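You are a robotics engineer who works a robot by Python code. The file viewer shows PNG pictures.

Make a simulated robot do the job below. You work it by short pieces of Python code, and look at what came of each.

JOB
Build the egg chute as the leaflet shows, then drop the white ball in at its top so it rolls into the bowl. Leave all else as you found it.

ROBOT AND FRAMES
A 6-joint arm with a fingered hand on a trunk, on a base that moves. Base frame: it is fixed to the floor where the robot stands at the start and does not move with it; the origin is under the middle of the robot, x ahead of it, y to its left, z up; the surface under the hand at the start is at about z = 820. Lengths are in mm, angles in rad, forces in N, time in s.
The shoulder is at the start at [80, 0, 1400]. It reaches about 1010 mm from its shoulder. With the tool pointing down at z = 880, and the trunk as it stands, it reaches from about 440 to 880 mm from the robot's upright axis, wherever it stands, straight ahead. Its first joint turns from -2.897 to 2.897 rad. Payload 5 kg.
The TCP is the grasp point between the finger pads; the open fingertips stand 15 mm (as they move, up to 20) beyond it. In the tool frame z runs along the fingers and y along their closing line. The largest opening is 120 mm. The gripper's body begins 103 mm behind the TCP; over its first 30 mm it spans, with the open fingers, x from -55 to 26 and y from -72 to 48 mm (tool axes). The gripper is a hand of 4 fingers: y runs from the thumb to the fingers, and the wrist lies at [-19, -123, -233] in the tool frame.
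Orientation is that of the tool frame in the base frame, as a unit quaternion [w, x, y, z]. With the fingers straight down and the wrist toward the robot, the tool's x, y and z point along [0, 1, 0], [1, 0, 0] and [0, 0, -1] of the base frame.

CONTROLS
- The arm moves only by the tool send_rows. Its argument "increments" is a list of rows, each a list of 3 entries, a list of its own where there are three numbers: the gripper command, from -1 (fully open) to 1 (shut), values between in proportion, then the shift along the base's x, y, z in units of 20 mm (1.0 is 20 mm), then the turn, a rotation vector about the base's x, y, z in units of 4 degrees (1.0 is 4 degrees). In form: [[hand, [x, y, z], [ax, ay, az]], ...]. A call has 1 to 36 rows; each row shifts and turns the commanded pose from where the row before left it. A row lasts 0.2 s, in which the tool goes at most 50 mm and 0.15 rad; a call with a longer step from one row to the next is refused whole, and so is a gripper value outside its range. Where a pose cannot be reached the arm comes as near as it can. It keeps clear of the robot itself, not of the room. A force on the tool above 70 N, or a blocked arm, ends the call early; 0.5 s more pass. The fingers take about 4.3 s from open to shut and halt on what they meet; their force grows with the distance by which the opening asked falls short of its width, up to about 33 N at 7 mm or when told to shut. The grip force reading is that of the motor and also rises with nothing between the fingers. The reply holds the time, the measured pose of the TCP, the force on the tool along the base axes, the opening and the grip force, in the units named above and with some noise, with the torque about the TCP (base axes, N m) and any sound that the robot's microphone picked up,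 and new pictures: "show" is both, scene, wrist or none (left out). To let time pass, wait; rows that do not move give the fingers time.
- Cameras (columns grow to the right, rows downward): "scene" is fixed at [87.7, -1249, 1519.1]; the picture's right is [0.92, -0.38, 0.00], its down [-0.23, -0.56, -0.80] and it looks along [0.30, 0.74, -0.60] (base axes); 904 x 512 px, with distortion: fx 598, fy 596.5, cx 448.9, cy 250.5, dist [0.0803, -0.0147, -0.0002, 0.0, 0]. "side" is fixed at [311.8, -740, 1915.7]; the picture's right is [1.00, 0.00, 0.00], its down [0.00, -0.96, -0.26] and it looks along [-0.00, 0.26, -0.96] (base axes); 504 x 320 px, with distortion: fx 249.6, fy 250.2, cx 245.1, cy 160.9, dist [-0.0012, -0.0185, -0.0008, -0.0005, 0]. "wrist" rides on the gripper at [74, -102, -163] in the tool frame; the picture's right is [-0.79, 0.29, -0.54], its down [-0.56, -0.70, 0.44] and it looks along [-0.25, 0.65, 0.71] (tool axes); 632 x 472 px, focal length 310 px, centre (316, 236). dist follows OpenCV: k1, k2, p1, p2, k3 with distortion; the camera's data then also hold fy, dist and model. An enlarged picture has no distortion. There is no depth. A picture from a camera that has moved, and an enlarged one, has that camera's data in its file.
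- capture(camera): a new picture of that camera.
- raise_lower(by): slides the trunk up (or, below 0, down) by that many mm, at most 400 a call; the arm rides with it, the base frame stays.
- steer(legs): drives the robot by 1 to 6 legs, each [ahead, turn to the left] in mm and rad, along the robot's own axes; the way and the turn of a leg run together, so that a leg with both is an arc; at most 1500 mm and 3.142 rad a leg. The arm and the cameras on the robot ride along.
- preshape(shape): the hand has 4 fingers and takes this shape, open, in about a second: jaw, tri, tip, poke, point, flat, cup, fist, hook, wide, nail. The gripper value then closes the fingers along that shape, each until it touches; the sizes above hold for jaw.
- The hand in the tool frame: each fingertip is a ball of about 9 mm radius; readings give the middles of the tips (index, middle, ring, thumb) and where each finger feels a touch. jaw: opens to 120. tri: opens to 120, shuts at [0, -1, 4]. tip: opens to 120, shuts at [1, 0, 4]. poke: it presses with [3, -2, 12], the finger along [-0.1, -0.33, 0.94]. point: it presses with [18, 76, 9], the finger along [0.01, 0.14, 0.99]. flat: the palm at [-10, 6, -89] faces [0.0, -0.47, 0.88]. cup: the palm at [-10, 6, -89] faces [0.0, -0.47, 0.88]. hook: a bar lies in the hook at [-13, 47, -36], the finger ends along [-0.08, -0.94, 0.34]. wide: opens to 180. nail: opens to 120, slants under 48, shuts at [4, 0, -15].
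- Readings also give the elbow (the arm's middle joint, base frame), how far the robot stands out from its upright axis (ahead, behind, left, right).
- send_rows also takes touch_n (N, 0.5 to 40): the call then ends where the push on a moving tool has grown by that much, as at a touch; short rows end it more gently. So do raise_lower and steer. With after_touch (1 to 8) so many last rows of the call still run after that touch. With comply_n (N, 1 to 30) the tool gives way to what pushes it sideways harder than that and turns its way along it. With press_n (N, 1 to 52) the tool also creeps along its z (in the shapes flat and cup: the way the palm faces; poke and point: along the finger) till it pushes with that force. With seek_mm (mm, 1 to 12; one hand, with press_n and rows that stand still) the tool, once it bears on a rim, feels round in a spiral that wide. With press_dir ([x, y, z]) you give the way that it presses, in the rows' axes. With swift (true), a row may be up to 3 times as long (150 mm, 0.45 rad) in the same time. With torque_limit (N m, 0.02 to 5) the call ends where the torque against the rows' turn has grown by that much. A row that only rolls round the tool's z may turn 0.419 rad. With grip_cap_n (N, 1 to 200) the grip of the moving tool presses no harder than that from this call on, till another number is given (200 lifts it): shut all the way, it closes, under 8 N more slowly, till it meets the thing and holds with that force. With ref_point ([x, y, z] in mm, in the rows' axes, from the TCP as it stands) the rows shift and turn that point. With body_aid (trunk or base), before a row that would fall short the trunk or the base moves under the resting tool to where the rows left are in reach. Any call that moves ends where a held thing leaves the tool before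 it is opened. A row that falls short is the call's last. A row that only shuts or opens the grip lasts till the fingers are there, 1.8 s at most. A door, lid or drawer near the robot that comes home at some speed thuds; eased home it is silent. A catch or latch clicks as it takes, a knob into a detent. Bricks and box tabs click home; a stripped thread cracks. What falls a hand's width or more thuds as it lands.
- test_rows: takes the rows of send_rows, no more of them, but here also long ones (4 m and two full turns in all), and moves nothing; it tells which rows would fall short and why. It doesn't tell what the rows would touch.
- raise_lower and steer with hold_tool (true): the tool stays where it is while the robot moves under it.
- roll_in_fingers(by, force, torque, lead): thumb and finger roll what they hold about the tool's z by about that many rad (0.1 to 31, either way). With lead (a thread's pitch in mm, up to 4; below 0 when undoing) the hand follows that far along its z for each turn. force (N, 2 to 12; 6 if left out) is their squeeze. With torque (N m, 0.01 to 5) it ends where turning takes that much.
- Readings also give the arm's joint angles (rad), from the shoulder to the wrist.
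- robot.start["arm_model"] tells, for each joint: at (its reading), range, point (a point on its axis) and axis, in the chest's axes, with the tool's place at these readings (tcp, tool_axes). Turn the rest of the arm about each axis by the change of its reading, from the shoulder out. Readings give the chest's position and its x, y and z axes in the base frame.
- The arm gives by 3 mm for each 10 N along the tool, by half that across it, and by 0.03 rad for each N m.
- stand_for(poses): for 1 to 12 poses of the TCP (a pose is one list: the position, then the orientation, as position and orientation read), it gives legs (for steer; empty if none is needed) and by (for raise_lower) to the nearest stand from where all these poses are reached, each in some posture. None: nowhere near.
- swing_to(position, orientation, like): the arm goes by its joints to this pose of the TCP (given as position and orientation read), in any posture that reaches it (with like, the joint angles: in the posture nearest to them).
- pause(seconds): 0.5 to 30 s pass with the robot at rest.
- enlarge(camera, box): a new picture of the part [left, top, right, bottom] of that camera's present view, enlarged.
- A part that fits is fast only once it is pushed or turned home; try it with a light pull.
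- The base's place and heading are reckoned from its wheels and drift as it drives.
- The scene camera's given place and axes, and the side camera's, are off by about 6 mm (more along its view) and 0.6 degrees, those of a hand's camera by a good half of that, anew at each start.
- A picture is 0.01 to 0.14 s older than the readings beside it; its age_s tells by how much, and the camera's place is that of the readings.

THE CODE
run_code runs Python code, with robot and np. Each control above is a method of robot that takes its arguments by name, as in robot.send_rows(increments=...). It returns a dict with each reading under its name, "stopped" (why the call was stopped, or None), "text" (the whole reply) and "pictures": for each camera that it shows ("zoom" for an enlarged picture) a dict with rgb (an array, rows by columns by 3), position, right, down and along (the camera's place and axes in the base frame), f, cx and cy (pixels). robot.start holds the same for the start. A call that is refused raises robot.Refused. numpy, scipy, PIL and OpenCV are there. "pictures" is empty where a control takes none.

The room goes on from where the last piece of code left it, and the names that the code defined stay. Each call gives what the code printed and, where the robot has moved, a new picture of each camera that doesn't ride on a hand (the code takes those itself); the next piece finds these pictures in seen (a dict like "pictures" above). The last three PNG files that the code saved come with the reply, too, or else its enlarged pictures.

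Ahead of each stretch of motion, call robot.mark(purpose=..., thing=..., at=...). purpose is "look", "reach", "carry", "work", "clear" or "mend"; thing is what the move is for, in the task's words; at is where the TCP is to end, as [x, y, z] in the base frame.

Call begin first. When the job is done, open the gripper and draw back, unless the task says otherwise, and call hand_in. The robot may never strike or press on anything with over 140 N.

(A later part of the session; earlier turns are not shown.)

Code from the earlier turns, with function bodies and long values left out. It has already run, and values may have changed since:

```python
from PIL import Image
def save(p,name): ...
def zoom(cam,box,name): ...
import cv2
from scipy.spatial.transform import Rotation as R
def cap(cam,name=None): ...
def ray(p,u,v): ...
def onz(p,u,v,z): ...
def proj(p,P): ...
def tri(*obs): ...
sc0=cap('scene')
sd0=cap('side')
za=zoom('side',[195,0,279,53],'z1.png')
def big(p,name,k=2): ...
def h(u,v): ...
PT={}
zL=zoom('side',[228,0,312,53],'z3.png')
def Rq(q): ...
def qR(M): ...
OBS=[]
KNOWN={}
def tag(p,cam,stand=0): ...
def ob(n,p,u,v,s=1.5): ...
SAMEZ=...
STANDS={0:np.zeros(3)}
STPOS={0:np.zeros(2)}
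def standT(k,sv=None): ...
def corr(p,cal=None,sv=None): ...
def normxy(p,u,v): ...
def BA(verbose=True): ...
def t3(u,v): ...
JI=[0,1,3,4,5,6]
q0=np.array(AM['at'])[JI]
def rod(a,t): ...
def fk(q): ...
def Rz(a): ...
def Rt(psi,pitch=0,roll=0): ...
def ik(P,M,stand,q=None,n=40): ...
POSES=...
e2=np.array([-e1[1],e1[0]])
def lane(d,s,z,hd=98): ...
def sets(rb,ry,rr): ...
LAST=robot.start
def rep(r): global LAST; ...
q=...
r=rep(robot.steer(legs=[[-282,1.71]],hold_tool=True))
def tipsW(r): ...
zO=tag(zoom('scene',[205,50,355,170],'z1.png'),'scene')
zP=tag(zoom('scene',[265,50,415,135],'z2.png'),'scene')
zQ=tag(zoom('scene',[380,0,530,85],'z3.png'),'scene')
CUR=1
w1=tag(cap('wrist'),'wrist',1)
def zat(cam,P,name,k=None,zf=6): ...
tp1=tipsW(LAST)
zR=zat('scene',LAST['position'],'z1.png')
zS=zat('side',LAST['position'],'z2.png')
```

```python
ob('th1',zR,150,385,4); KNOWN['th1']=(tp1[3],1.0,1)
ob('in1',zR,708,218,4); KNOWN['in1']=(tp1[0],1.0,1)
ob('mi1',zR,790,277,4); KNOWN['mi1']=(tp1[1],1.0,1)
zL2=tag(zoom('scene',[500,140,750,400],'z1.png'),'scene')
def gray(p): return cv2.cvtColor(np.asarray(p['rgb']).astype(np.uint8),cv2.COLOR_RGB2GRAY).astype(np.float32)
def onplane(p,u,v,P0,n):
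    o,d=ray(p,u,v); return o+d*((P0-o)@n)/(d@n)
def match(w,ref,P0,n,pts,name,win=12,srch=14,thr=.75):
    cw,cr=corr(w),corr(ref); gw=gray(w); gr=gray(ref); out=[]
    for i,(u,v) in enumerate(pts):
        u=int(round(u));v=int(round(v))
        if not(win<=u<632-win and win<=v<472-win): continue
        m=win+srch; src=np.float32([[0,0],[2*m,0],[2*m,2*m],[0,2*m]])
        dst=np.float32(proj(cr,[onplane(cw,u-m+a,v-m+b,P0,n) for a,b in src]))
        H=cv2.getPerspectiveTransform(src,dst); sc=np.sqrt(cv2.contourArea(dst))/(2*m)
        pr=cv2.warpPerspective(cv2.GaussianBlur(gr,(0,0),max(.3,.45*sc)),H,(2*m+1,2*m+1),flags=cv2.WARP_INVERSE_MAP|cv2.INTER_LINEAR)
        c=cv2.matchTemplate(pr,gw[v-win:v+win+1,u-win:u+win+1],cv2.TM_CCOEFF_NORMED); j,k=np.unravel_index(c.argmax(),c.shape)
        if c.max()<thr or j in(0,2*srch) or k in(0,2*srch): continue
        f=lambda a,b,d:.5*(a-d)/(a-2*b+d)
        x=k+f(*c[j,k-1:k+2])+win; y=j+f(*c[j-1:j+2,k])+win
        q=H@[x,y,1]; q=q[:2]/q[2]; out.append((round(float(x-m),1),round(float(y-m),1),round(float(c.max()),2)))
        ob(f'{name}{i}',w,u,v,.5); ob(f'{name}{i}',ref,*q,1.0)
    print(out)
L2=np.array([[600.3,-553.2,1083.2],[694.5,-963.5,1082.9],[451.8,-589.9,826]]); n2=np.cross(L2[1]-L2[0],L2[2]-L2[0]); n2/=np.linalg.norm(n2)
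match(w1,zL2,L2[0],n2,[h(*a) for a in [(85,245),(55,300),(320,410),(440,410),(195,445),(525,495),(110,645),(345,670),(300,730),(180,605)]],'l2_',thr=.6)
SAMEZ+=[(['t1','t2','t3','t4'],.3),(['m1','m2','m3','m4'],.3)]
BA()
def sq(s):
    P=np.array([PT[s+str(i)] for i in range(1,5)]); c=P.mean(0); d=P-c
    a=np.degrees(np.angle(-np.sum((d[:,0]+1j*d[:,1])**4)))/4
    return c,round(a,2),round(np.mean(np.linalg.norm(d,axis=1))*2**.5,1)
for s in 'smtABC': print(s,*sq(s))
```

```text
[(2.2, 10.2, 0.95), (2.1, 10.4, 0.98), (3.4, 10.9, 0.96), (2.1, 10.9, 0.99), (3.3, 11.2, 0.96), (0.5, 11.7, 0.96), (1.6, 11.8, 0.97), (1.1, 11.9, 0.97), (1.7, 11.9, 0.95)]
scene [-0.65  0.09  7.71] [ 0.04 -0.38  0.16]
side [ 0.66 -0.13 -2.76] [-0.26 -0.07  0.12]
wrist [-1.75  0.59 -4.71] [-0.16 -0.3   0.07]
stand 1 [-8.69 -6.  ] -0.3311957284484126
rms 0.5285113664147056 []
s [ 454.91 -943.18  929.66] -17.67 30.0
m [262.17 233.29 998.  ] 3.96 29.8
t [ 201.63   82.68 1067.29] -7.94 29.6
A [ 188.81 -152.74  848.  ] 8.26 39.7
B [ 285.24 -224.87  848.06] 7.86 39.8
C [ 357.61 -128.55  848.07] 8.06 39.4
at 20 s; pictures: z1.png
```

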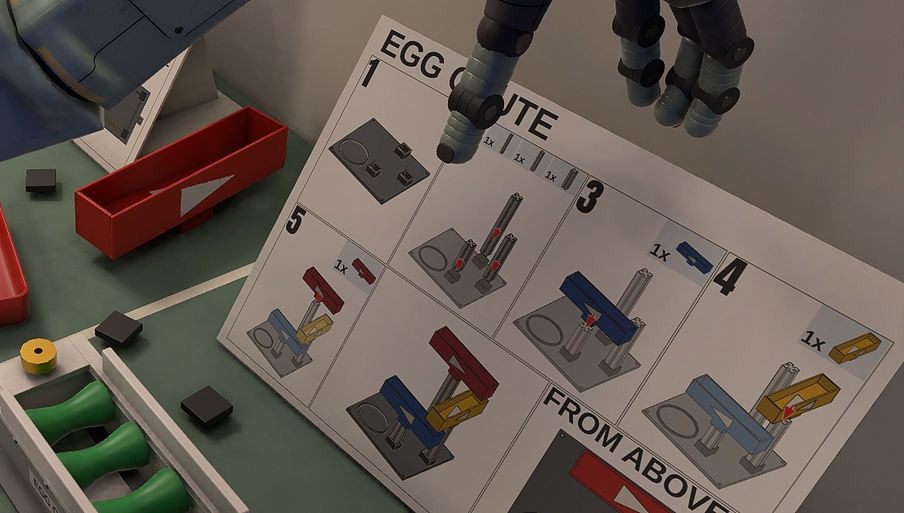

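```python
from scipy.spatial.transform import Slerp
from scipy.ndimage import gaussian_filter1d
G=-1.0
def gv(op): return float(np.clip(1-op/60,-1,1))
def cur(r=None):
    r=r or LAST; A,t=standT(CUR); return A@np.array(r['position'])+t, A@Rq(r['orientation'])
def odo(P): A,t=standT(CUR); return A.T@(np.array(P,float)-t)
def mark(pu,th,P): robot.mark(purpose=pu,thing=th,at=[round(float(x),1) for x in odo(P)])
def mystand():
    A,t=standT(CUR); c=A@np.array(LAST['chest position'])+t; a=A@np.array(LAST['chest axes'][0]); return (c[0],c[1],np.degrees(np.arctan2(a[1],a[0])),c[2])
def plan(wps,g=None,step=32,rstep=.11,rnd=18,acc=9,vend=3,start=None):
    P0,M0=start or cur(); Ps=[P0];Ms=[M0];gs=[]
    for w in wps:
        Ps.append(np.array(w[0],float)); Ms.append(w[1] if w[1] is not None else Ms[-1]); gs.append(w[2] if len(w)>2 else (gs[-1] if gs else (G if g is None else g)))
    L=[max(np.linalg.norm(Ps[i+1]-Ps[i]),R.from_matrix(Ms[i+1]@Ms[i].T).magnitude()/rstep*step,1e-3) for i in range(len(wps))]
    S=np.r_[0,np.cumsum(L)]; n=max(int(S[-1]),4); s=np.linspace(0,S[-1],n+1)
    X=np.c_[np.array([np.interp(s,S,np.array(Ps)[:,k]) for k in range(3)]).T,(Slerp(S,R.from_matrix(Ms))(s)*R.from_matrix(M0).inv()).as_rotvec()]
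    if len(wps)>1 and rnd:
        pad=min(n,4*rnd); X=gaussian_filter1d(np.pad(X,((pad,pad),(0,0)),mode='reflect',reflect_type='odd'),pad/4,axis=0)[pad:-pad]
    for N in range(1,400):
        i=np.arange(N); v=np.minimum(step,np.minimum(acc*(i+.7),vend+acc*(N-1-i)))
        if v.sum()>=S[-1]: break
    u=np.r_[0,np.cumsum(v)]*S[-1]/v.sum(); Y=np.array([np.interp(u,s,X[:,k]) for k in range(6)]).T
    A,t=standT(CUR); rows=[];poses=[]
    for i in range(N):
        dr=(R.from_rotvec(Y[i+1,3:])*R.from_rotvec(Y[i,3:]).inv()).as_rotvec()
        rows.append([float(gs[min(np.searchsorted(S,u[i+1]-1e-6)-1,len(gs)-1)]),(A.T@(Y[i+1,:3]-Y[i,:3])/20).tolist(),(A.T@dr/np.radians(4)).tolist()])
        poses.append((Y[i+1,:3],R.from_rotvec(Y[i+1,3:]).as_matrix()@M0))
    return rows,poses
def check(poses):
    q=np.array(LAST['joint angles'])[JI]; mm=9; ez=9999; dq=0
    for P,M in poses:
        q2,m,ps=ik(P,M,mystand(),q); dq=max(dq,np.abs(q2-q).max()); q=q2; mm=min(mm,m); ez=min(ez,ps[2][2])
    print('rows',len(poses),'margin',round(mm,2),'elbow z',round(ez),'max dq',round(dq,2),'q end',q); return mm
def send(rows,**kw):
    global G,LAST
    for i in range(0,len(rows),36):
        r=robot.send_rows(increments=rows[i:i+36],**kw); LAST=r; G=rows[i:i+36][-1][0]
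        if r['stopped']: break
    state(); return r
def state():
    r=LAST; P,M=cur(); print('t',r['clock'],'stop',r['stopped'],'P',P,'psi',round(np.degrees(np.arctan2(M[1,1],M[0,1])),2),'z',np.degrees(M[:2,2]),'F',r['force'],'T',r['wrist_torque'],'gap',r['finger_gap'],r['gripper_force'],'tips',r['fingertips'],{k:v for k,v in r.items() if k not in robot.start})
def go(wps,g=None,kw={},force=False,**k):
    rows,poses=plan(wps,g,**k)
    if check(poses)<0 and not force: raise Exception('out of reach')
    return send(rows,**kw)
def hold(g,n=1,**kw): return send([[g,[0,0,0],[0,0,0]]]*n,**kw)
def wcap(name='w.png'):
    w=tag(cap('wrist'),'wrist',CUR); big(w,name); return w
def tipsT(): P,M=cur(); return P+np.array(LAST['fingertips'])@M.T
def over(p,pts,name,k=1,crop=None):
    im=cv2.resize(np.asarray(p['rgb']).astype(np.uint8),None,fx=k,fy=k,interpolation=cv2.INTER_CUBIC)
    im=(255*(im/255.)**.75).astype(np.uint8)
    uv=(proj(corr(p),np.array(pts,float))+.5)*k-.5
    for u,v in uv: cv2.circle(im,(int(round(u*8)),int(round(v*8))),20,(0,255,0),-1,cv2.LINE_AA,3)
    if crop: im=im[crop[1]:crop[3],crop[0]:crop[2]]; uv=uv-crop[:2]
    Image.fromarray(im).save(name); print(name,np.round(uv).astype(int).tolist())
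c,a,_=sq('s'); M=Rt(a); Pg=c+M@[2,0,0]; Pg[2]=914
mark('reach','short post',Pg)
go([(Pg+[0,0,110],M),(Pg+[0,0,42],M)],g=gv(62))
w2=wcap(); z=zat('scene',Pg+[0,0,30],None); zT=z
pts=np.r_[tipsT(),[PT['s'+str(i)] for i in range(1,5)]]
over(w2,pts,'w.png',2); over(z,pts,'z1.png')
```

```text
rows 13 margin 0.38 elbow z 1137 max dq 0.07 q end [ 2.31  0.38  1.46  0.19 -1.22 -0.3 ]
t 21.1 stop None P [ 507.47 -866.95 1091.6 ] psi -8.03 z [0.01 0.16] F [-0.2, -0.1, 0.3] T [0.0, 0.0, -0.02] gap 68.8 0.0 tips [[8.5, 43.7, 5.2], [-13.6, 42.2, 5.8], [-35.1, 42.5, 0.1], [-0.4, -43.5, 4.2]] {'out of reach, approached as far as the arm can': "row 5 (row 5: the arm would meet the robot's body; short by 5.0 mm and 0.0 rad)", "joints allow a turn about the tool's z of": [0.0, 0.0]}
w.png [[645, 492], [688, 527], [739, 550], [588, 723], [533, 853], [564, 794], [605, 828], [579, 889]]
z1.png [[770, -687], [831, -609], [912, -558], [376, -585], [344, 253], [495, 241], [550, 374], [394, 386]]
at 21 s; pictures: scene, side, w.png, z1.png
```

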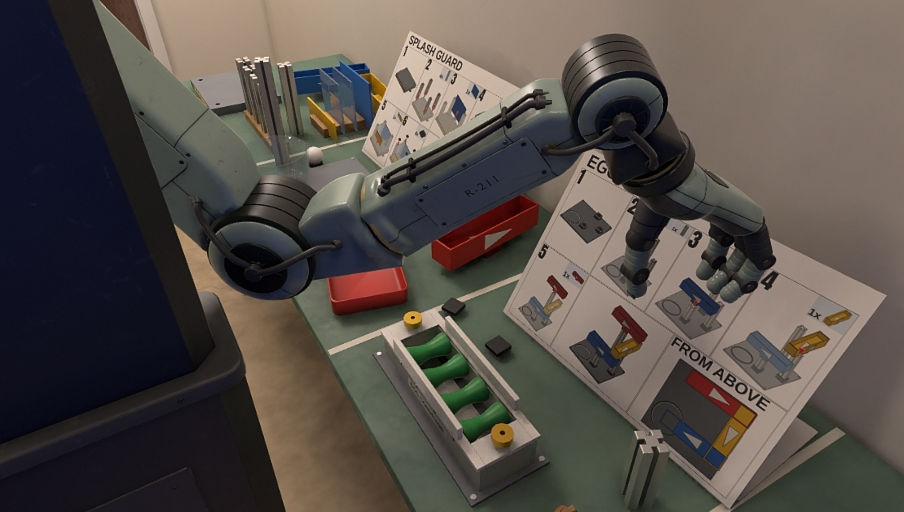

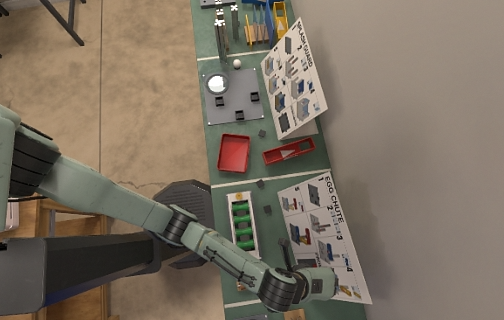

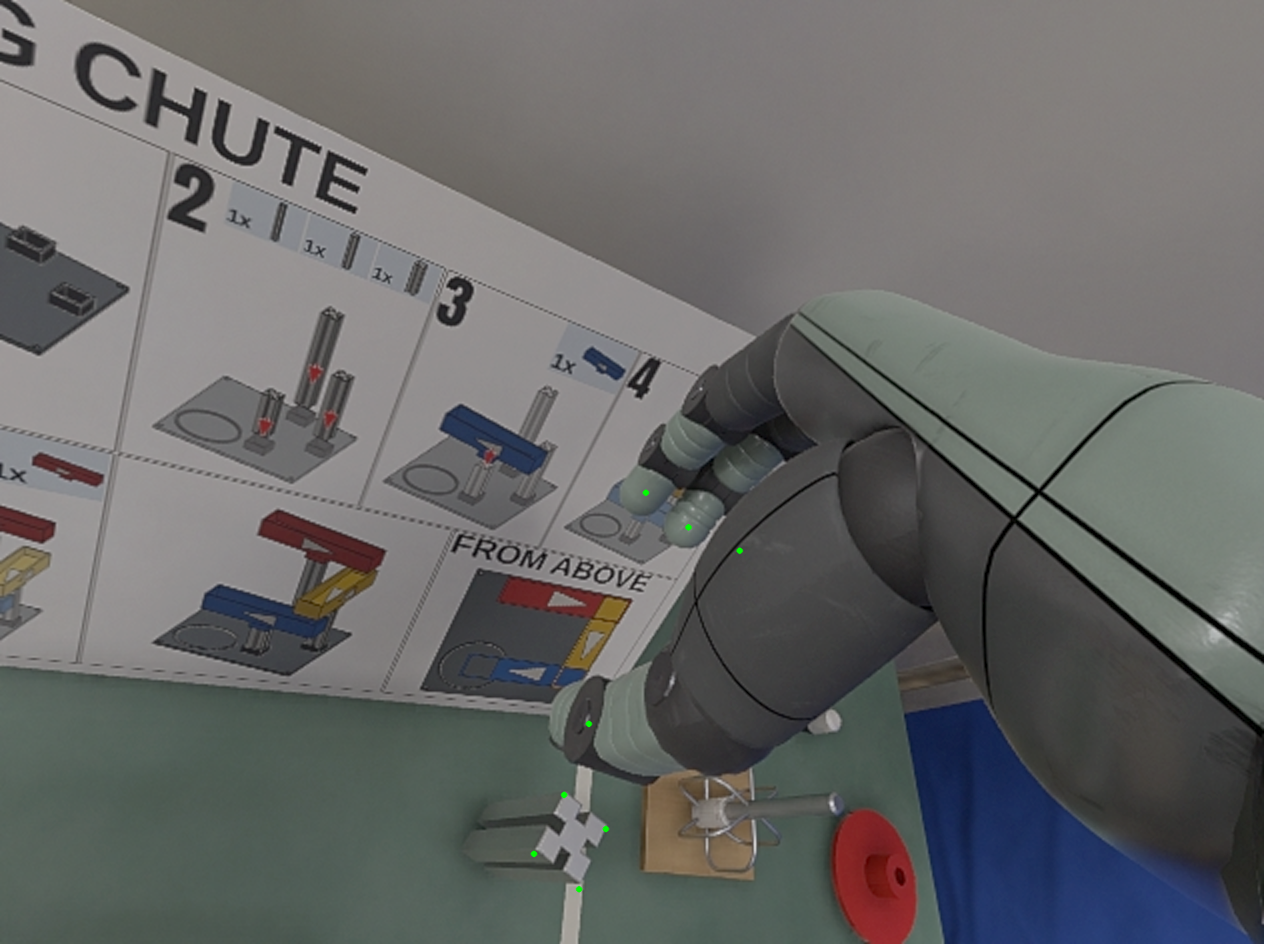

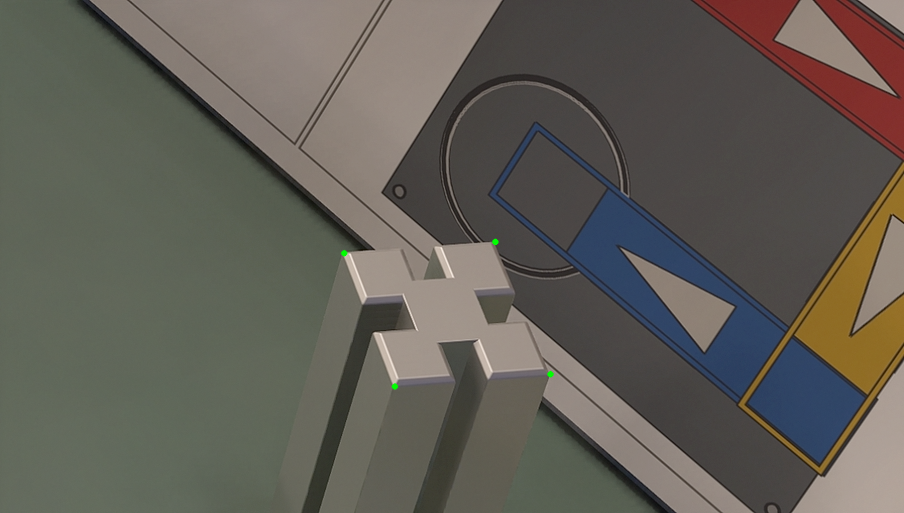

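```python
print(LAST['joint angles'])
for k,uv in {'s1':(533,850),'s2':(564,793),'s3':(606,827),'s4':(579,884)}.items(): ob(k,w2,*h(*uv),.7)
tp=tipsW(LAST)
ob('in2',w2,*h(645,490),1); KNOWN['in2']=(tp[0],.5,1); ob('mi2',w2,*h(688,524),1); KNOWN['mi2']=(tp[1],.5,1)
zL3=tag(zoom('scene',[540,280,790,500],'z1.png'),'scene')
match(w2,zL3,L2[0],n2,[h(*a) for a in [(275,525),(375,565),(215,600),(320,630),(470,548),(560,565),(615,610),(505,592),(470,665)]],'l2b_',thr=.8)
BA()
def test(wps,**k):
    rows,poses=plan(wps,**k); check(poses); r=robot.test_rows(increments=rows[:36]); print(r['text'][:400])
for dl in (70,90,110,130,160):
    sh=np.r_[e2*dl,0]; print(dl); test([(Pg+sh+[0,0,110],M),(Pg+sh,M)])
```

```text
[2.178, 0.525, 0.0, 1.635, 0.199, -1.543, -0.269]
[(-1.3, 1.3, 0.98), (-0.5, 1.5, 0.97), (-1.0, 1.6, 0.98), (-0.4, 1.9, 0.97), (-0.5, 1.6, 0.81), (-0.3, 1.7, 0.89), (0.1, 1.9, 0.97), (1.4, 1.9, 0.98)]
scene [-0.49 -0.46  9.99] [ 0.03 -0.4   0.1 ]
side [ 0.3  -0.36 -0.38] [-0.29 -0.05  0.06]
wrist [-1.23  1.54 -3.86] [-0.18 -0.38 -0.13]
stand 1 [-8.9  -2.93] -0.5070372718794542
rms 0.5468278644303656 []
70
rows 10 margin 0.47 elbow z 1116 max dq 0.08 q end [ 2.21  0.26  1.52  0.13 -1.14 -0.21]
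would fall short: row 1, 2, 3, 4, 5, 6, 7, 8, 9 (row 1: the arm would meet the robot's body; short by 6.0 mm and 0.017 rad; no clear posture reaches the last pose from here; it does with the base -100.0 mm ahead and 0.0 to the left; it does with the tool turned by [-0.227, -0.122, 0.0] rad about the base axes; with body_aid the robot looks for a place from which the rows are in reach)
fingertips a
90
rows 10 margin 0.47 elbow z 1112 max dq 0.08 q end [ 2.17  0.23  1.56  0.1  -1.15 -0.17]
would fall short: row 1, 2, 3, 4, 5, 6, 7, 8, 9 (row 1: the arm would meet the robot's body; short by 6.0 mm and 0.017 rad; no clear posture reaches the last pose from here; it does with the base -100.0 mm ahead and 0.0 to the left; it does with the tool turned by [-0.227, -0.122, 0.0] rad about the base axes; with body_aid the robot looks for a place from which the rows are in reach)
fingertips a
110
rows 11 margin 0.47 elbow z 1108 max dq 0.08 q end [ 2.14  0.2   1.59  0.08 -1.16 -0.13]
would fall short: row 1, 2, 3, 4, 5, 6, 7, 8, 9, 10 (row 1: the arm would meet the robot's body; short by 6.0 mm and 0.017 rad; another posture of the arm reaches the last pose; with body_aid the robot looks for a place from which the rows are in reach)
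fingertips at the last pose, as now bent (base frame): [[492.0, -828.0, 909.0], [484.0, -849.0, 909.0], [478.0, -869.0, 914.0], [408.0, -811.0, 91
130
rows 11 margin 0.46 elbow z 1105 max dq 0.08 q end [ 2.1   0.18  1.63  0.06 -1.16 -0.09]
would fall short: row 1, 2, 3, 4, 5, 6, 7, 8, 9, 10 (row 1: the arm would meet the robot's body; short by 6.0 mm and 0.017 rad; another posture of the arm reaches the last pose; with body_aid the robot looks for a place from which the rows are in reach)
fingertips at the last pose, as now bent (base frame): [[489.0, -808.0, 908.0], [481.0, -829.0, 908.0], [475.0, -849.0, 913.0], [405.0, -791.0, 90
160
rows 11 margin 0.46 elbow z 1102 max dq 0.08 q end [ 2.04  0.14  1.68  0.02 -1.17 -0.03]
would fall short: row 1, 2, 3, 4, 5, 6, 7, 8, 9, 10 (row 1: the arm would meet the robot's body; short by 6.0 mm and 0.0 rad; another posture of the arm reaches the last pose; with body_aid the robot looks for a place from which the rows are in reach)
fingertips at the last pose, as now bent (base frame): [[484.0, -779.0, 908.0], [477.0, -800.0, 908.0], [471.0, -820.0, 913.0], [401.0, -761.0, 909.
at 21 s; pictures: scene, side, z1.png
```

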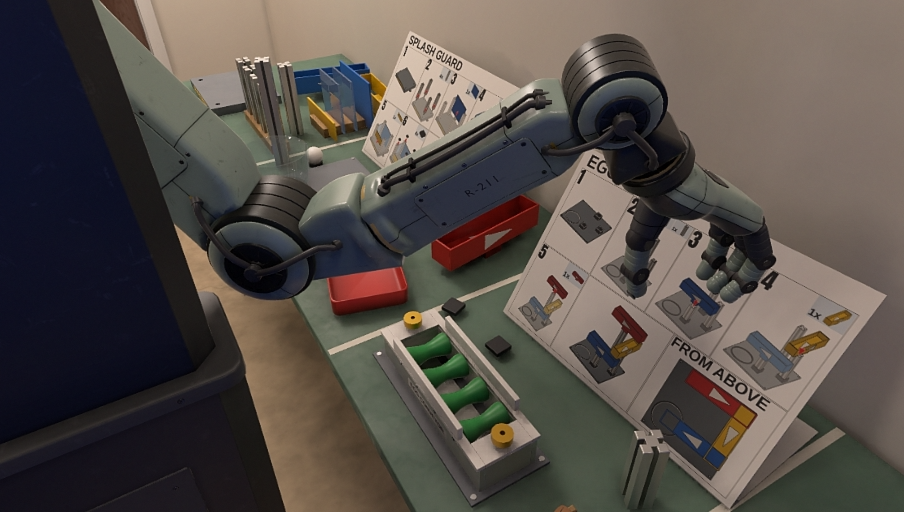

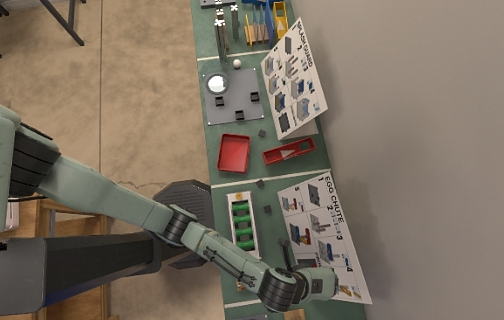

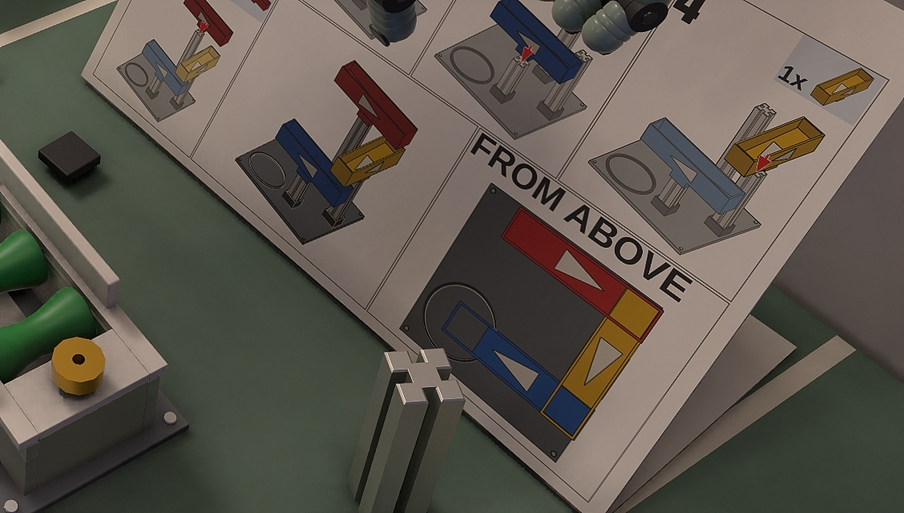

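```python
sh=np.r_[e2*140,0]
test([(Pg+sh+[0,0,110],M),(Pg+sh,M)],acc=30)
P,Mc=cur()
test([(P+[-10,30,-5],Mc),(Pg+sh+[0,0,110],M),(Pg+sh,M)],acc=20)
test([(P+[-10,30,-5],Mc),(Pg+sh+[0,0,110],M),(Pg+sh,M)],acc=5)
s_=np.array(mystand()); s_[:2]-=e2*140
for k in ('A','Ah'): print(ik(POSES[k][0],Rt(8),s_)[:2])
```

```text
rows 9 margin 0.47 elbow z 1104 max dq 0.08 q end [ 2.08  0.17  1.65  0.04 -1.17 -0.07]
would fall short: row 1, 2, 3, 4, 5, 6, 7, 8 (row 1: the arm would meet the robot's body; short by 19.0 mm and 0.035 rad; another posture of the arm reaches the last pose; with body_aid the robot looks for a place from which the rows are in reach)
fingertips at the last pose, as now bent (base frame): [[487.0, -798.0, 908.0], [480.0, -819.0, 908.0], [474.0, -839.0, 914.0], [404.0, -781.0, 909.0]]
rows 10 margin 0.46 elbow z 1104 max dq 0.08 q end [ 2.08  0.17  1.65  0.04 -1.17 -0.07]
would fall short: row 1, 2, 3, 4, 5, 6, 7, 8, 9 (row 1: the arm would meet the robot's body; short by 12.0 mm and 0.0 rad; another posture of the arm reaches the last pose; with body_aid the robot looks for a place from which the rows are in reach)
fingertips at the last pose, as now bent (base frame): [[487.0, -799.0, 908.0], [480.0, -819.0, 908.0], [474.0, -839.0, 913.0], [404.0, -781.0, 909.0]]
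rows 14 margin 0.45 elbow z 1104 max dq 0.07 q end [ 2.08  0.17  1.65  0.04 -1.17 -0.07]
would fall short: row 2, 3, 4, 5, 6, 7, 8, 9, 10, 11, 12, 13 (row 2: the arm would meet the robot's body; short by 8.0 mm and 0.0 rad; another posture of the arm reaches the last pose; with body_aid the robot looks for a place from which the rows are in reach)
fingertips at the last pose, as now bent (base frame): [[487.0, -798.0, 908.0], [480.0, -819.0, 908.0], [474.0, -839.0, 913.0], [404.0, -78
(array([ 0.4 ,  0.56,  1.08, -0.6 , -1.39,  1.21]), np.float64(0.6175321570281507))
(array([ 0.4 ,  0.57,  1.28, -0.59, -1.56,  1.09]), np.float64(0.4428543402904359))
at 21 s; pictures: scene, side
```

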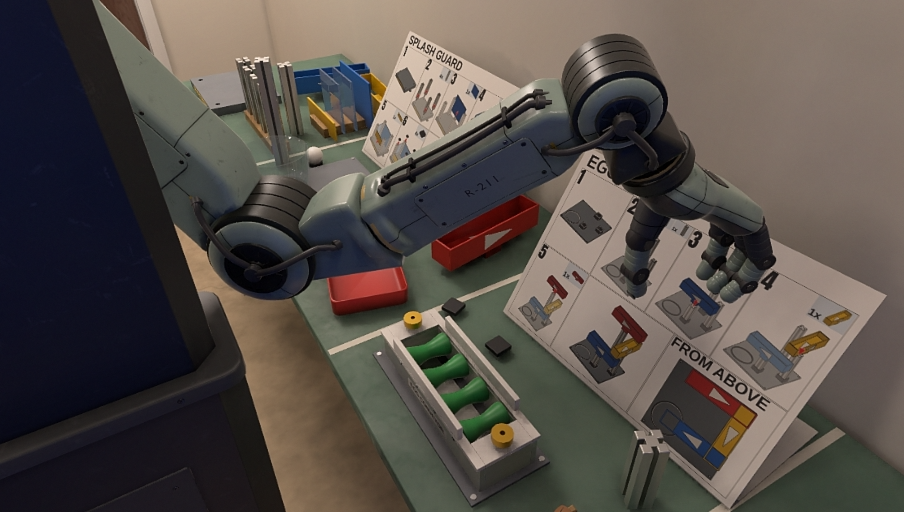

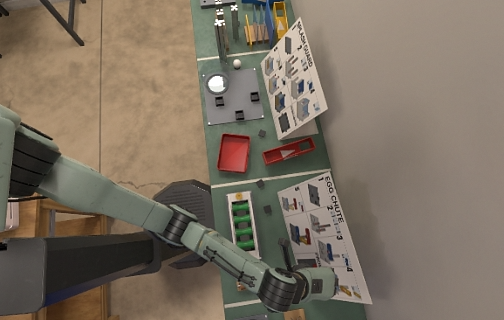

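```python
for d in [(1,0,0),(-1,0,0),(0,1,0),(0,-1,0),(0,0,1),(0,0,-1),(1,1,0),(1,1,1),(.5,1,0),(0,1,1),(0,0,0)]:
    r=robot.test_rows(increments=[[G,list(d),[0,0,0]]]*3); print(d,r['text'].split('\n')[0][:200])
for d in [(0,0,1),(0,0,-1)]:
    r=robot.test_rows(increments=[[G,[0,0,0],list(d)]]*3); print('rot',d,r['text'].split('\n')[0][:200])
```

```text
(1, 0, 0) every row is in reach
(-1, 0, 0) would fall short: row 1, 2, 3 (row 1: the arm would meet the robot's body; short by 20.0 mm and 0.0 rad; no clear posture reaches the last pose from here; it does with the base -100.0 mm ahead and 0.0
(0, 1, 0) would fall short: row 1, 2, 3 (row 1: the arm would meet the robot's body; short by 19.0 mm and 0.0 rad; another posture of the arm reaches the last pose; with body_aid the robot looks for a place fro
(0, -1, 0) would fall short: row 1, 2, 3 (row 1: the arm would meet the robot's body; short by 9.0 mm and 0.0 rad; no clear posture reaches the last pose from here; it does with the base -100.0 mm ahead and 0.0 
(0, 0, 1) every row is in reach
(0, 0, -1) would fall short: row 1, 2, 3 (row 1: the arm would meet the robot's body; short by 20.0 mm and 0.0 rad; the last pose is in reach with the trunk moved by 50.0 mm; with body_aid the robot looks for a 
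(1, 1, 0) every row is in reach
(1, 1, 1) every row is in reach
(0.5, 1, 0) every row is in reach
(0, 1, 1) every row is in reach
(0, 0, 0) every row is in reach
rot (0, 0, 1) would fall short: row 3 (row 3: the arm would meet the robot's body; short by 0.0 mm and 0.07 rad; no clear posture reaches the last pose from here; it does with the base -100.0 mm ahead and 0.0 to th
rot (0, 0, -1) would fall short: row 1, 2, 3 (row 1: the arm would meet the robot's body; short by 0.0 mm and 0.07 rad; the last pose is in reach with the trunk moved by -50.0 mm; with body_aid the robot looks for a
at 21 s; pictures: scene, side
```

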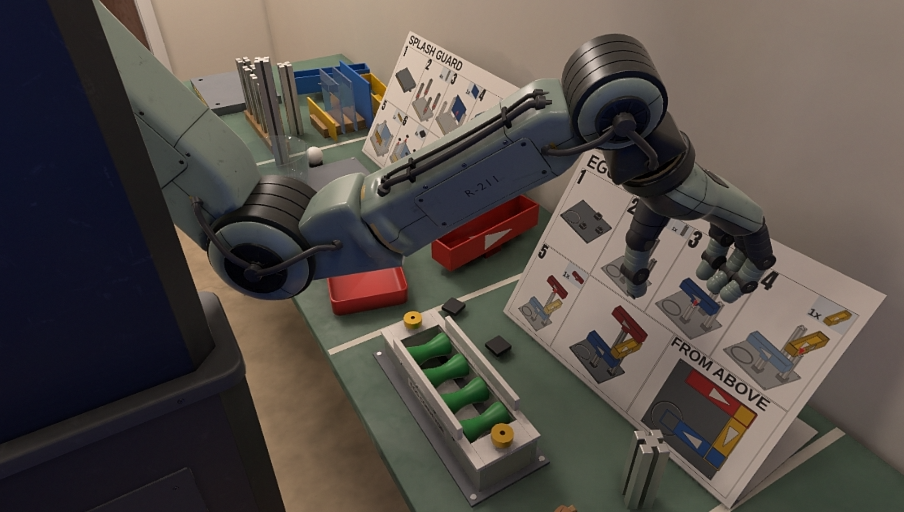

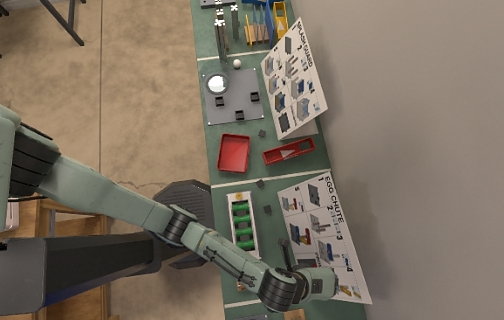

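```python
import re
def rows_q(qs):
    B=np.array(LAST['chest axes']).T; rows=[]; p0,m0,_,_=fk(qs[0])
    for q in qs[1:]:
        p,m,_,_=fk(q); rows.append([G,(B@(p-p0)/20).tolist(),(B@R.from_matrix(m@m0.T).as_rotvec()/np.radians(4)).tolist()]); p0,m0=p,m
    return rows
qc=np.array(LAST['joint angles'])[JI]
for j1 in (1.7,1.9,2.0,2.04,2.08,2.12,2.16,2.25):
    qa=qc.copy(); qa[1]=.65; qb=qa.copy(); qb[0]=j1; qs=[qc,qa,(qa+qb)/2,qb]; j2s=np.arange(.6,-.1,-.03)
    for j2 in j2s: q=qb.copy(); q[1]=j2; qs.append(q)
    t=robot.test_rows(increments=rows_q(qs))['text'].split('\n')[0]; m=re.search(r'row (\d+)',t)
    print(j1, j2s[int(m.group(1))-4] if m else None, t[:60])
```

```text
1.7 None every row is in reach
1.9 None every row is in reach
2.0 None every row is in reach
2.04 None every row is in reach
2.08 None every row is in reach
2.12 None every row is in reach
2.16 0.5099999999999999 would fall short: row 7, 8, 9, 10, 11, 12, 13, 14, 15, 16, 1
2.25 -0.06000000000000061 would fall short: row 2, 3, 4, 5, 6, 7, 8, 9, 10, 11, 12, 13
at 21 s; pictures: scene, side
```

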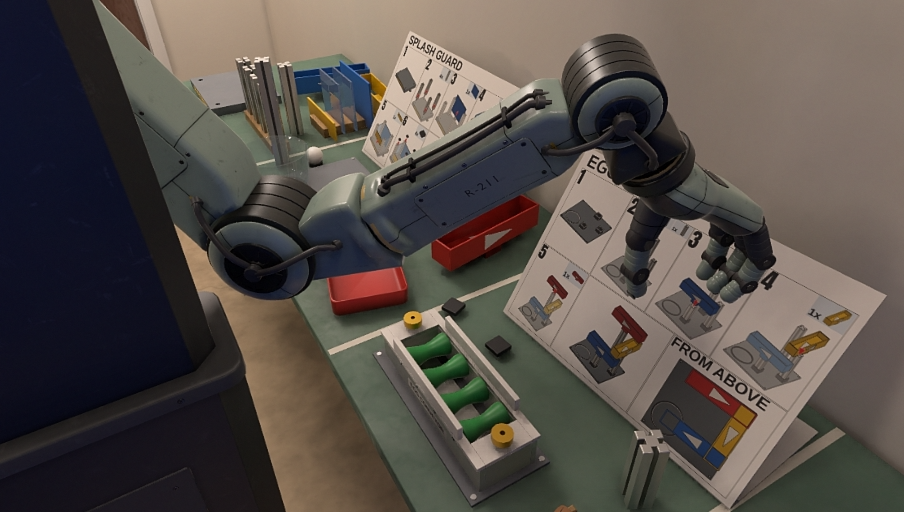

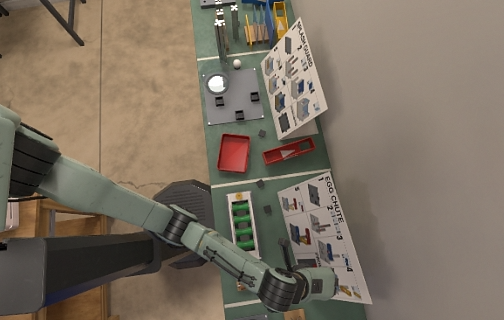

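```python
def newstand():
    global CUR
    A,t=standT(CUR); k=CUR+1; pos=np.array(LAST['robot x, y, heading'][:2]); STPOS[k]=pos
    STANDS[k]=np.r_[(A@np.r_[pos,0]+t)[:2]-pos,STANDS[CUR][2]]; CUR=k
def go(wps,g=None,kw={},force=False,**k):
    rows,poses=plan(wps,g,**k); check(poses)
    t=robot.test_rows(increments=rows[:36])['text'].split('\n')[0]
    if 'every row' not in t and not force: raise Exception(t)
    return send(rows,**kw)
mark('reach','short post',Pg)
rep(robot.steer(legs=[[-150,0]])); newstand()
c,a,_=sq('s'); M=Rt(a); Pg=c+M@[2,0,0]; Pg[2]=c[2]-15; print(Pg)
P,Mc=cur()
go([(P+[22,44,0],Mc),(Pg+[4,0,110],M),(Pg+[0,0,45],M)],g=gv(62),rnd=10)
w3=wcap(); zT=zat('scene',Pg+[0,0,30],None)
pts=np.r_[tipsT(),[PT['s'+str(i)] for i in range(1,5)]]
over(w3,pts,'w.png',2); over(zT,pts,'z1.png')
```

```text
{'stopped': None, 'clock': 23.2, 'position': [537.0, -1004.5, 1092.0], 'orientation': [-0.001, 0.754, 0.657, 0.001], 'force': [-0.2, 0.1, -0.3], 'wrist_torque': [-0.03, 0.0, 0.02], 'finger_gap': 60.9, 'gripper_force': 0.1, 'joint angles': [2.176, 0.525, 0.0, 1.634, 0.197, -1.541, -0.269], 'robot x, y, heading': [-60.2, -847.9, 1.711], 'chest position': [-61.1, -845.0, 1500.3]}
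[ 455.32 -940.29  915.66]
rows 11 margin 0.47 elbow z 1107 max dq 0.08 q end [ 2.06  0.18  1.76  0.03 -1.3  -0.04]
t 25.7 stop None P [ 454.69 -941.05  958.6 ] psi -17.5 z [0.03 0.16] F [0.1, 0.4, 0.4] T [-0.04, -0.01, 0.03] gap 60.9 0.2 tips [[7.1, 39.6, 4.8], [-13.5, 39.7, 4.7], [-35.1, 40.0, 0.0], [-0.4, -40.6, 2.7]] {"joints allow a turn about the tool's z of": [1.92, -0.175]}
w.png [[644, 502], [686, 531], [736, 556], [590, 714], [546, 634], [577, 564], [640, 605], [615, 676]]
z1.png [[656, 188], [701, 281], [758, 367], [250, 245], [339, 255], [492, 245], [548, 378], [391, 390]]
at 26 s; pictures: scene, side, w.png, z1.png
```

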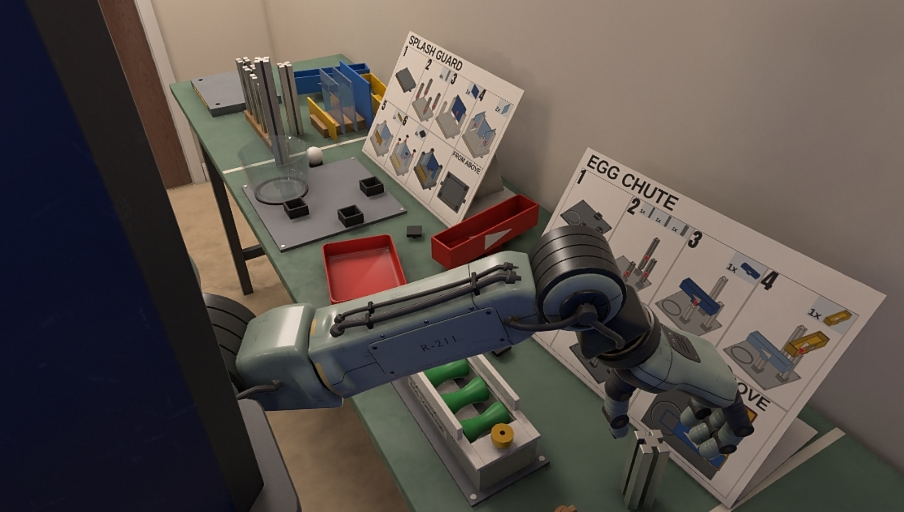

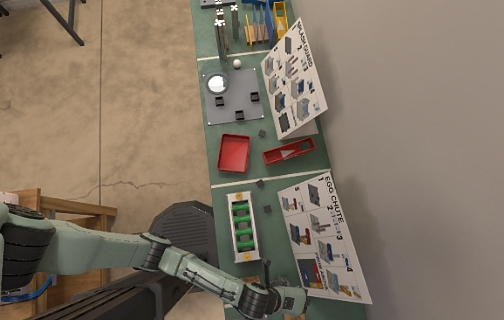

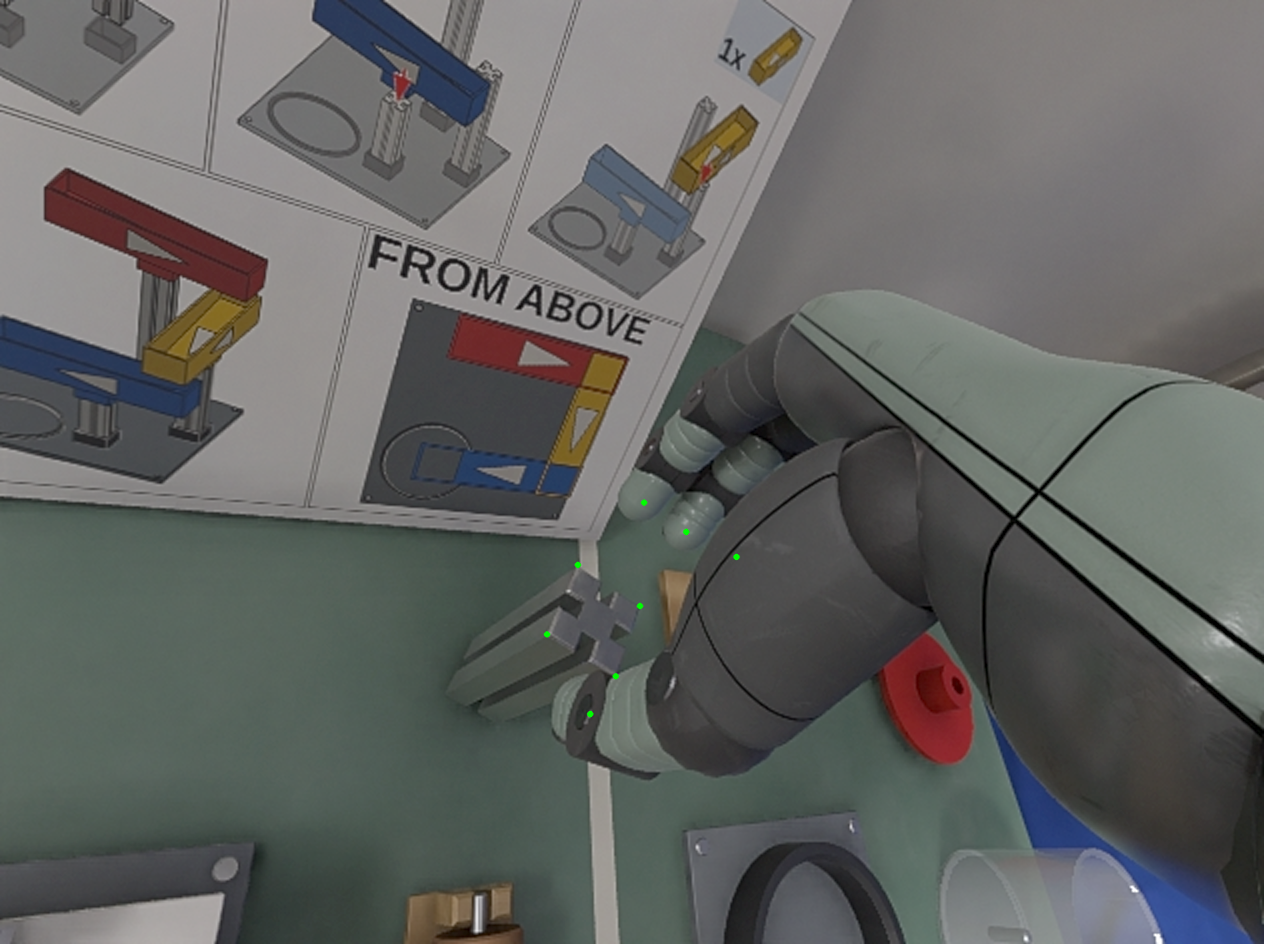

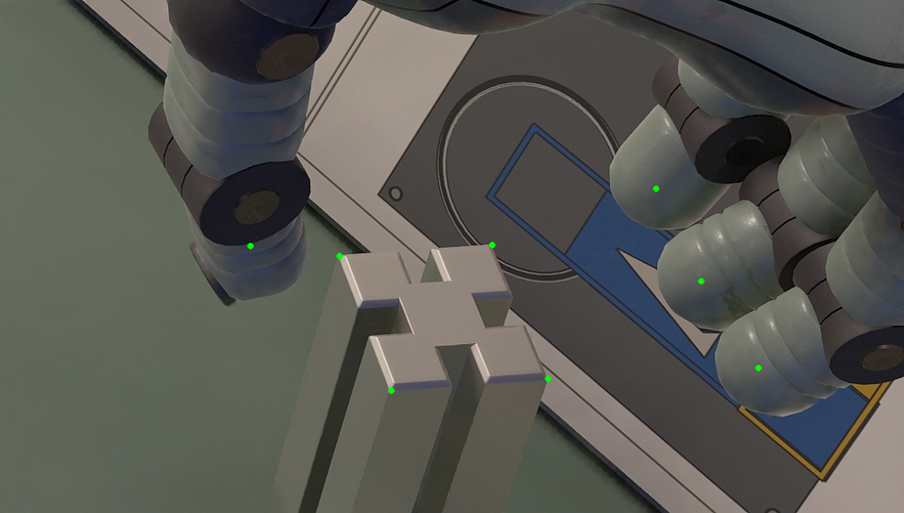

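```python
for k,uv in {'s1':(548,636),'s2':(579,566),'s3':(642,606)}.items(): ob(k,w3,*h(*uv),.7)
tp=tipsW(LAST)
for n,i,uv in (('th3',3,(252,248)),('in3',0,(660,180)),('mi3',1,(708,277)),('ri3',2,(768,364))): ob(n,zT,*uv,5); KNOWN[n]=(tp[i],.7,CUR)
match(w3,zL3,L2[0],n2,[h(*a) for a in [(60,190),(250,285),(165,365),(390,255),(520,295),(600,370),(465,335),(430,462),(555,475),(400,85),(690,170)]],'l2c_',thr=.8)
BA()
c,a,_=sq('s'); M=Rt(a); Pg=c+M@[2,0,0]; Pg[2]=c[2]-16; print(c,a,Pg,cur()[0])
mark('reach','short post',Pg)
go([(Pg,M)],g=gv(46),step=12,acc=5)
r=hold(1.0,1); print(r['text'])
w4=wcap(); zU=zat('scene',Pg+[0,0,-20],None)
pts=np.r_[tipsT(),[PT['s'+str(i)] for i in range(1,5)],[PT['s'+str(i)]-[0,0,110] for i in range(1,5)]]
over(w4,pts,'w.png',2); over(zU,pts,'z1.png')
```

```text
[(-0.0, -2.4, 0.98), (0.3, -1.3, 0.97), (-0.0, -1.6, 0.93), (0.3, -1.2, 0.93), (0.4, -0.7, 0.9), (0.8, -0.4, 0.93), (0.2, -1.1, 0.97), (1.0, -0.1, 0.96), (-0.2, -1.5, 0.91), (0.1, -0.7, 0.96)]
scene [-0.3  -0.88 10.84] [ 0.02 -0.43  0.11]
side [ 0.46 -0.63  0.07] [-0.29 -0.08  0.06]
wrist [-1.42  1.87 -4.28] [-0.17 -0.35 -0.05]
stand 1 [-9.02 -3.36] -0.43865298587254087
stand 2 [-9.21 -1.05] -0.6223272926365158
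rms 0.5257198877114068 []
[ 454.47 -941.61  930.97] -17.72 [ 455.08 -939.7   914.97] [ 455.53 -940.06  958.6 ]
rows 6 margin 0.72 elbow z 1103 max dq 0.03 q end [ 2.06  0.16  1.66  0.03 -1.17 -0.05]
t 27.2 stop None P [ 456.23 -939.77  915.  ] psi -17.62 z [0.09 0.07] F [0.7, -0.4, 0.1] T [-0.01, -0.01, 0.0] gap 44.1 0.1 tips [[8.0, 32.1, 5.4], [-13.7, 31.9, 5.4], [-34.7, 32.8, -0.2], [-0.3, -32.8, 4.5]] {"joints allow a turn about the tool's z of": [2.618, -0.349]}
t 28.7 stop None P [ 456.23 -939.77  915.1 ] psi -17.62 z [0.09 0.07] F [-0.2, -0.8, 0.3] T [-0.01, -0.05, 0.0] gap 21.5 32.7 tips [[7.6, 21.2, 4.3], [-13.9, 20.9, 4.7], [-34.9, 14.3, -0.4], [-0.1, -22.2, 3.5]] {'mean force': [0.05, -0.27, 0.03], 'touch': [[7.6, 15.4, 5.1], [-13.5, 14.9, 4.8], None, [0.9, -14.7, 3.2]], "joints allow a turn about the tool's z of": [2.618, -0.349]}
clock: 28.7
position: [466.4, -933.0, 915.1]
orientation: [0.0, 0.804, 0.595, 0.001]
force: [-0.2, -0.8, 0.3]
mean force: [0.05, -0.27, 0.03]
wrist_torque: [-0.01, -0.05, 0.0]
finger_gap: 21.5
gripper_force: 32.7
shape: jaw
fingertips: [[7.6, 21.2, 4.3], [-13.9, 20.9, 4.7], [-34.9, 14.3, -0.4], [-0.1, -22.2, 3.5]]
touch: [[7.6, 15.4, 5.1], [-13.5, 14.9, 4.8], -, [0.9, -14.7, 3.2]]
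joint angles: [2.059, 0.157, 0.0, 1.662, 0.035, -1.171, -0.052]
elbow: [23.7, -802.7, 1105.6]
joints allow a turn about the tool's z of: [2.618, -0.349]
trunk travel left (down, up): [-779.0, 61.0]
robot x, y, heading: [-60.2, -847.8, 1.711]
stands out: [296.0, 296.0, 338.0, 569.0]
chest position: [-61.3, -844.8, 1499.4]
chest axes: [[-0.1421, 0.9899, 0.0], [-0.9899, -0.1421, 0.0001], [0.0001, 0.0, 1.0]]
w.png [[629, 540], [674, 572], [723, 613], [608, 659], [614, 604], [643, 527], [712, 575], [691, 654], [479, 679], [509, 619], [563, 651], [538, 712]]
z1.png [[567, 166], [606, 264], [619, 349], [364, 214], [391, 95], [543, 84], [599, 217], [443, 228], [299, 416], [437, 406], [485, 537], [343, 548]]
at 29 s; pictures: scene, side, w.png, z1.png
```

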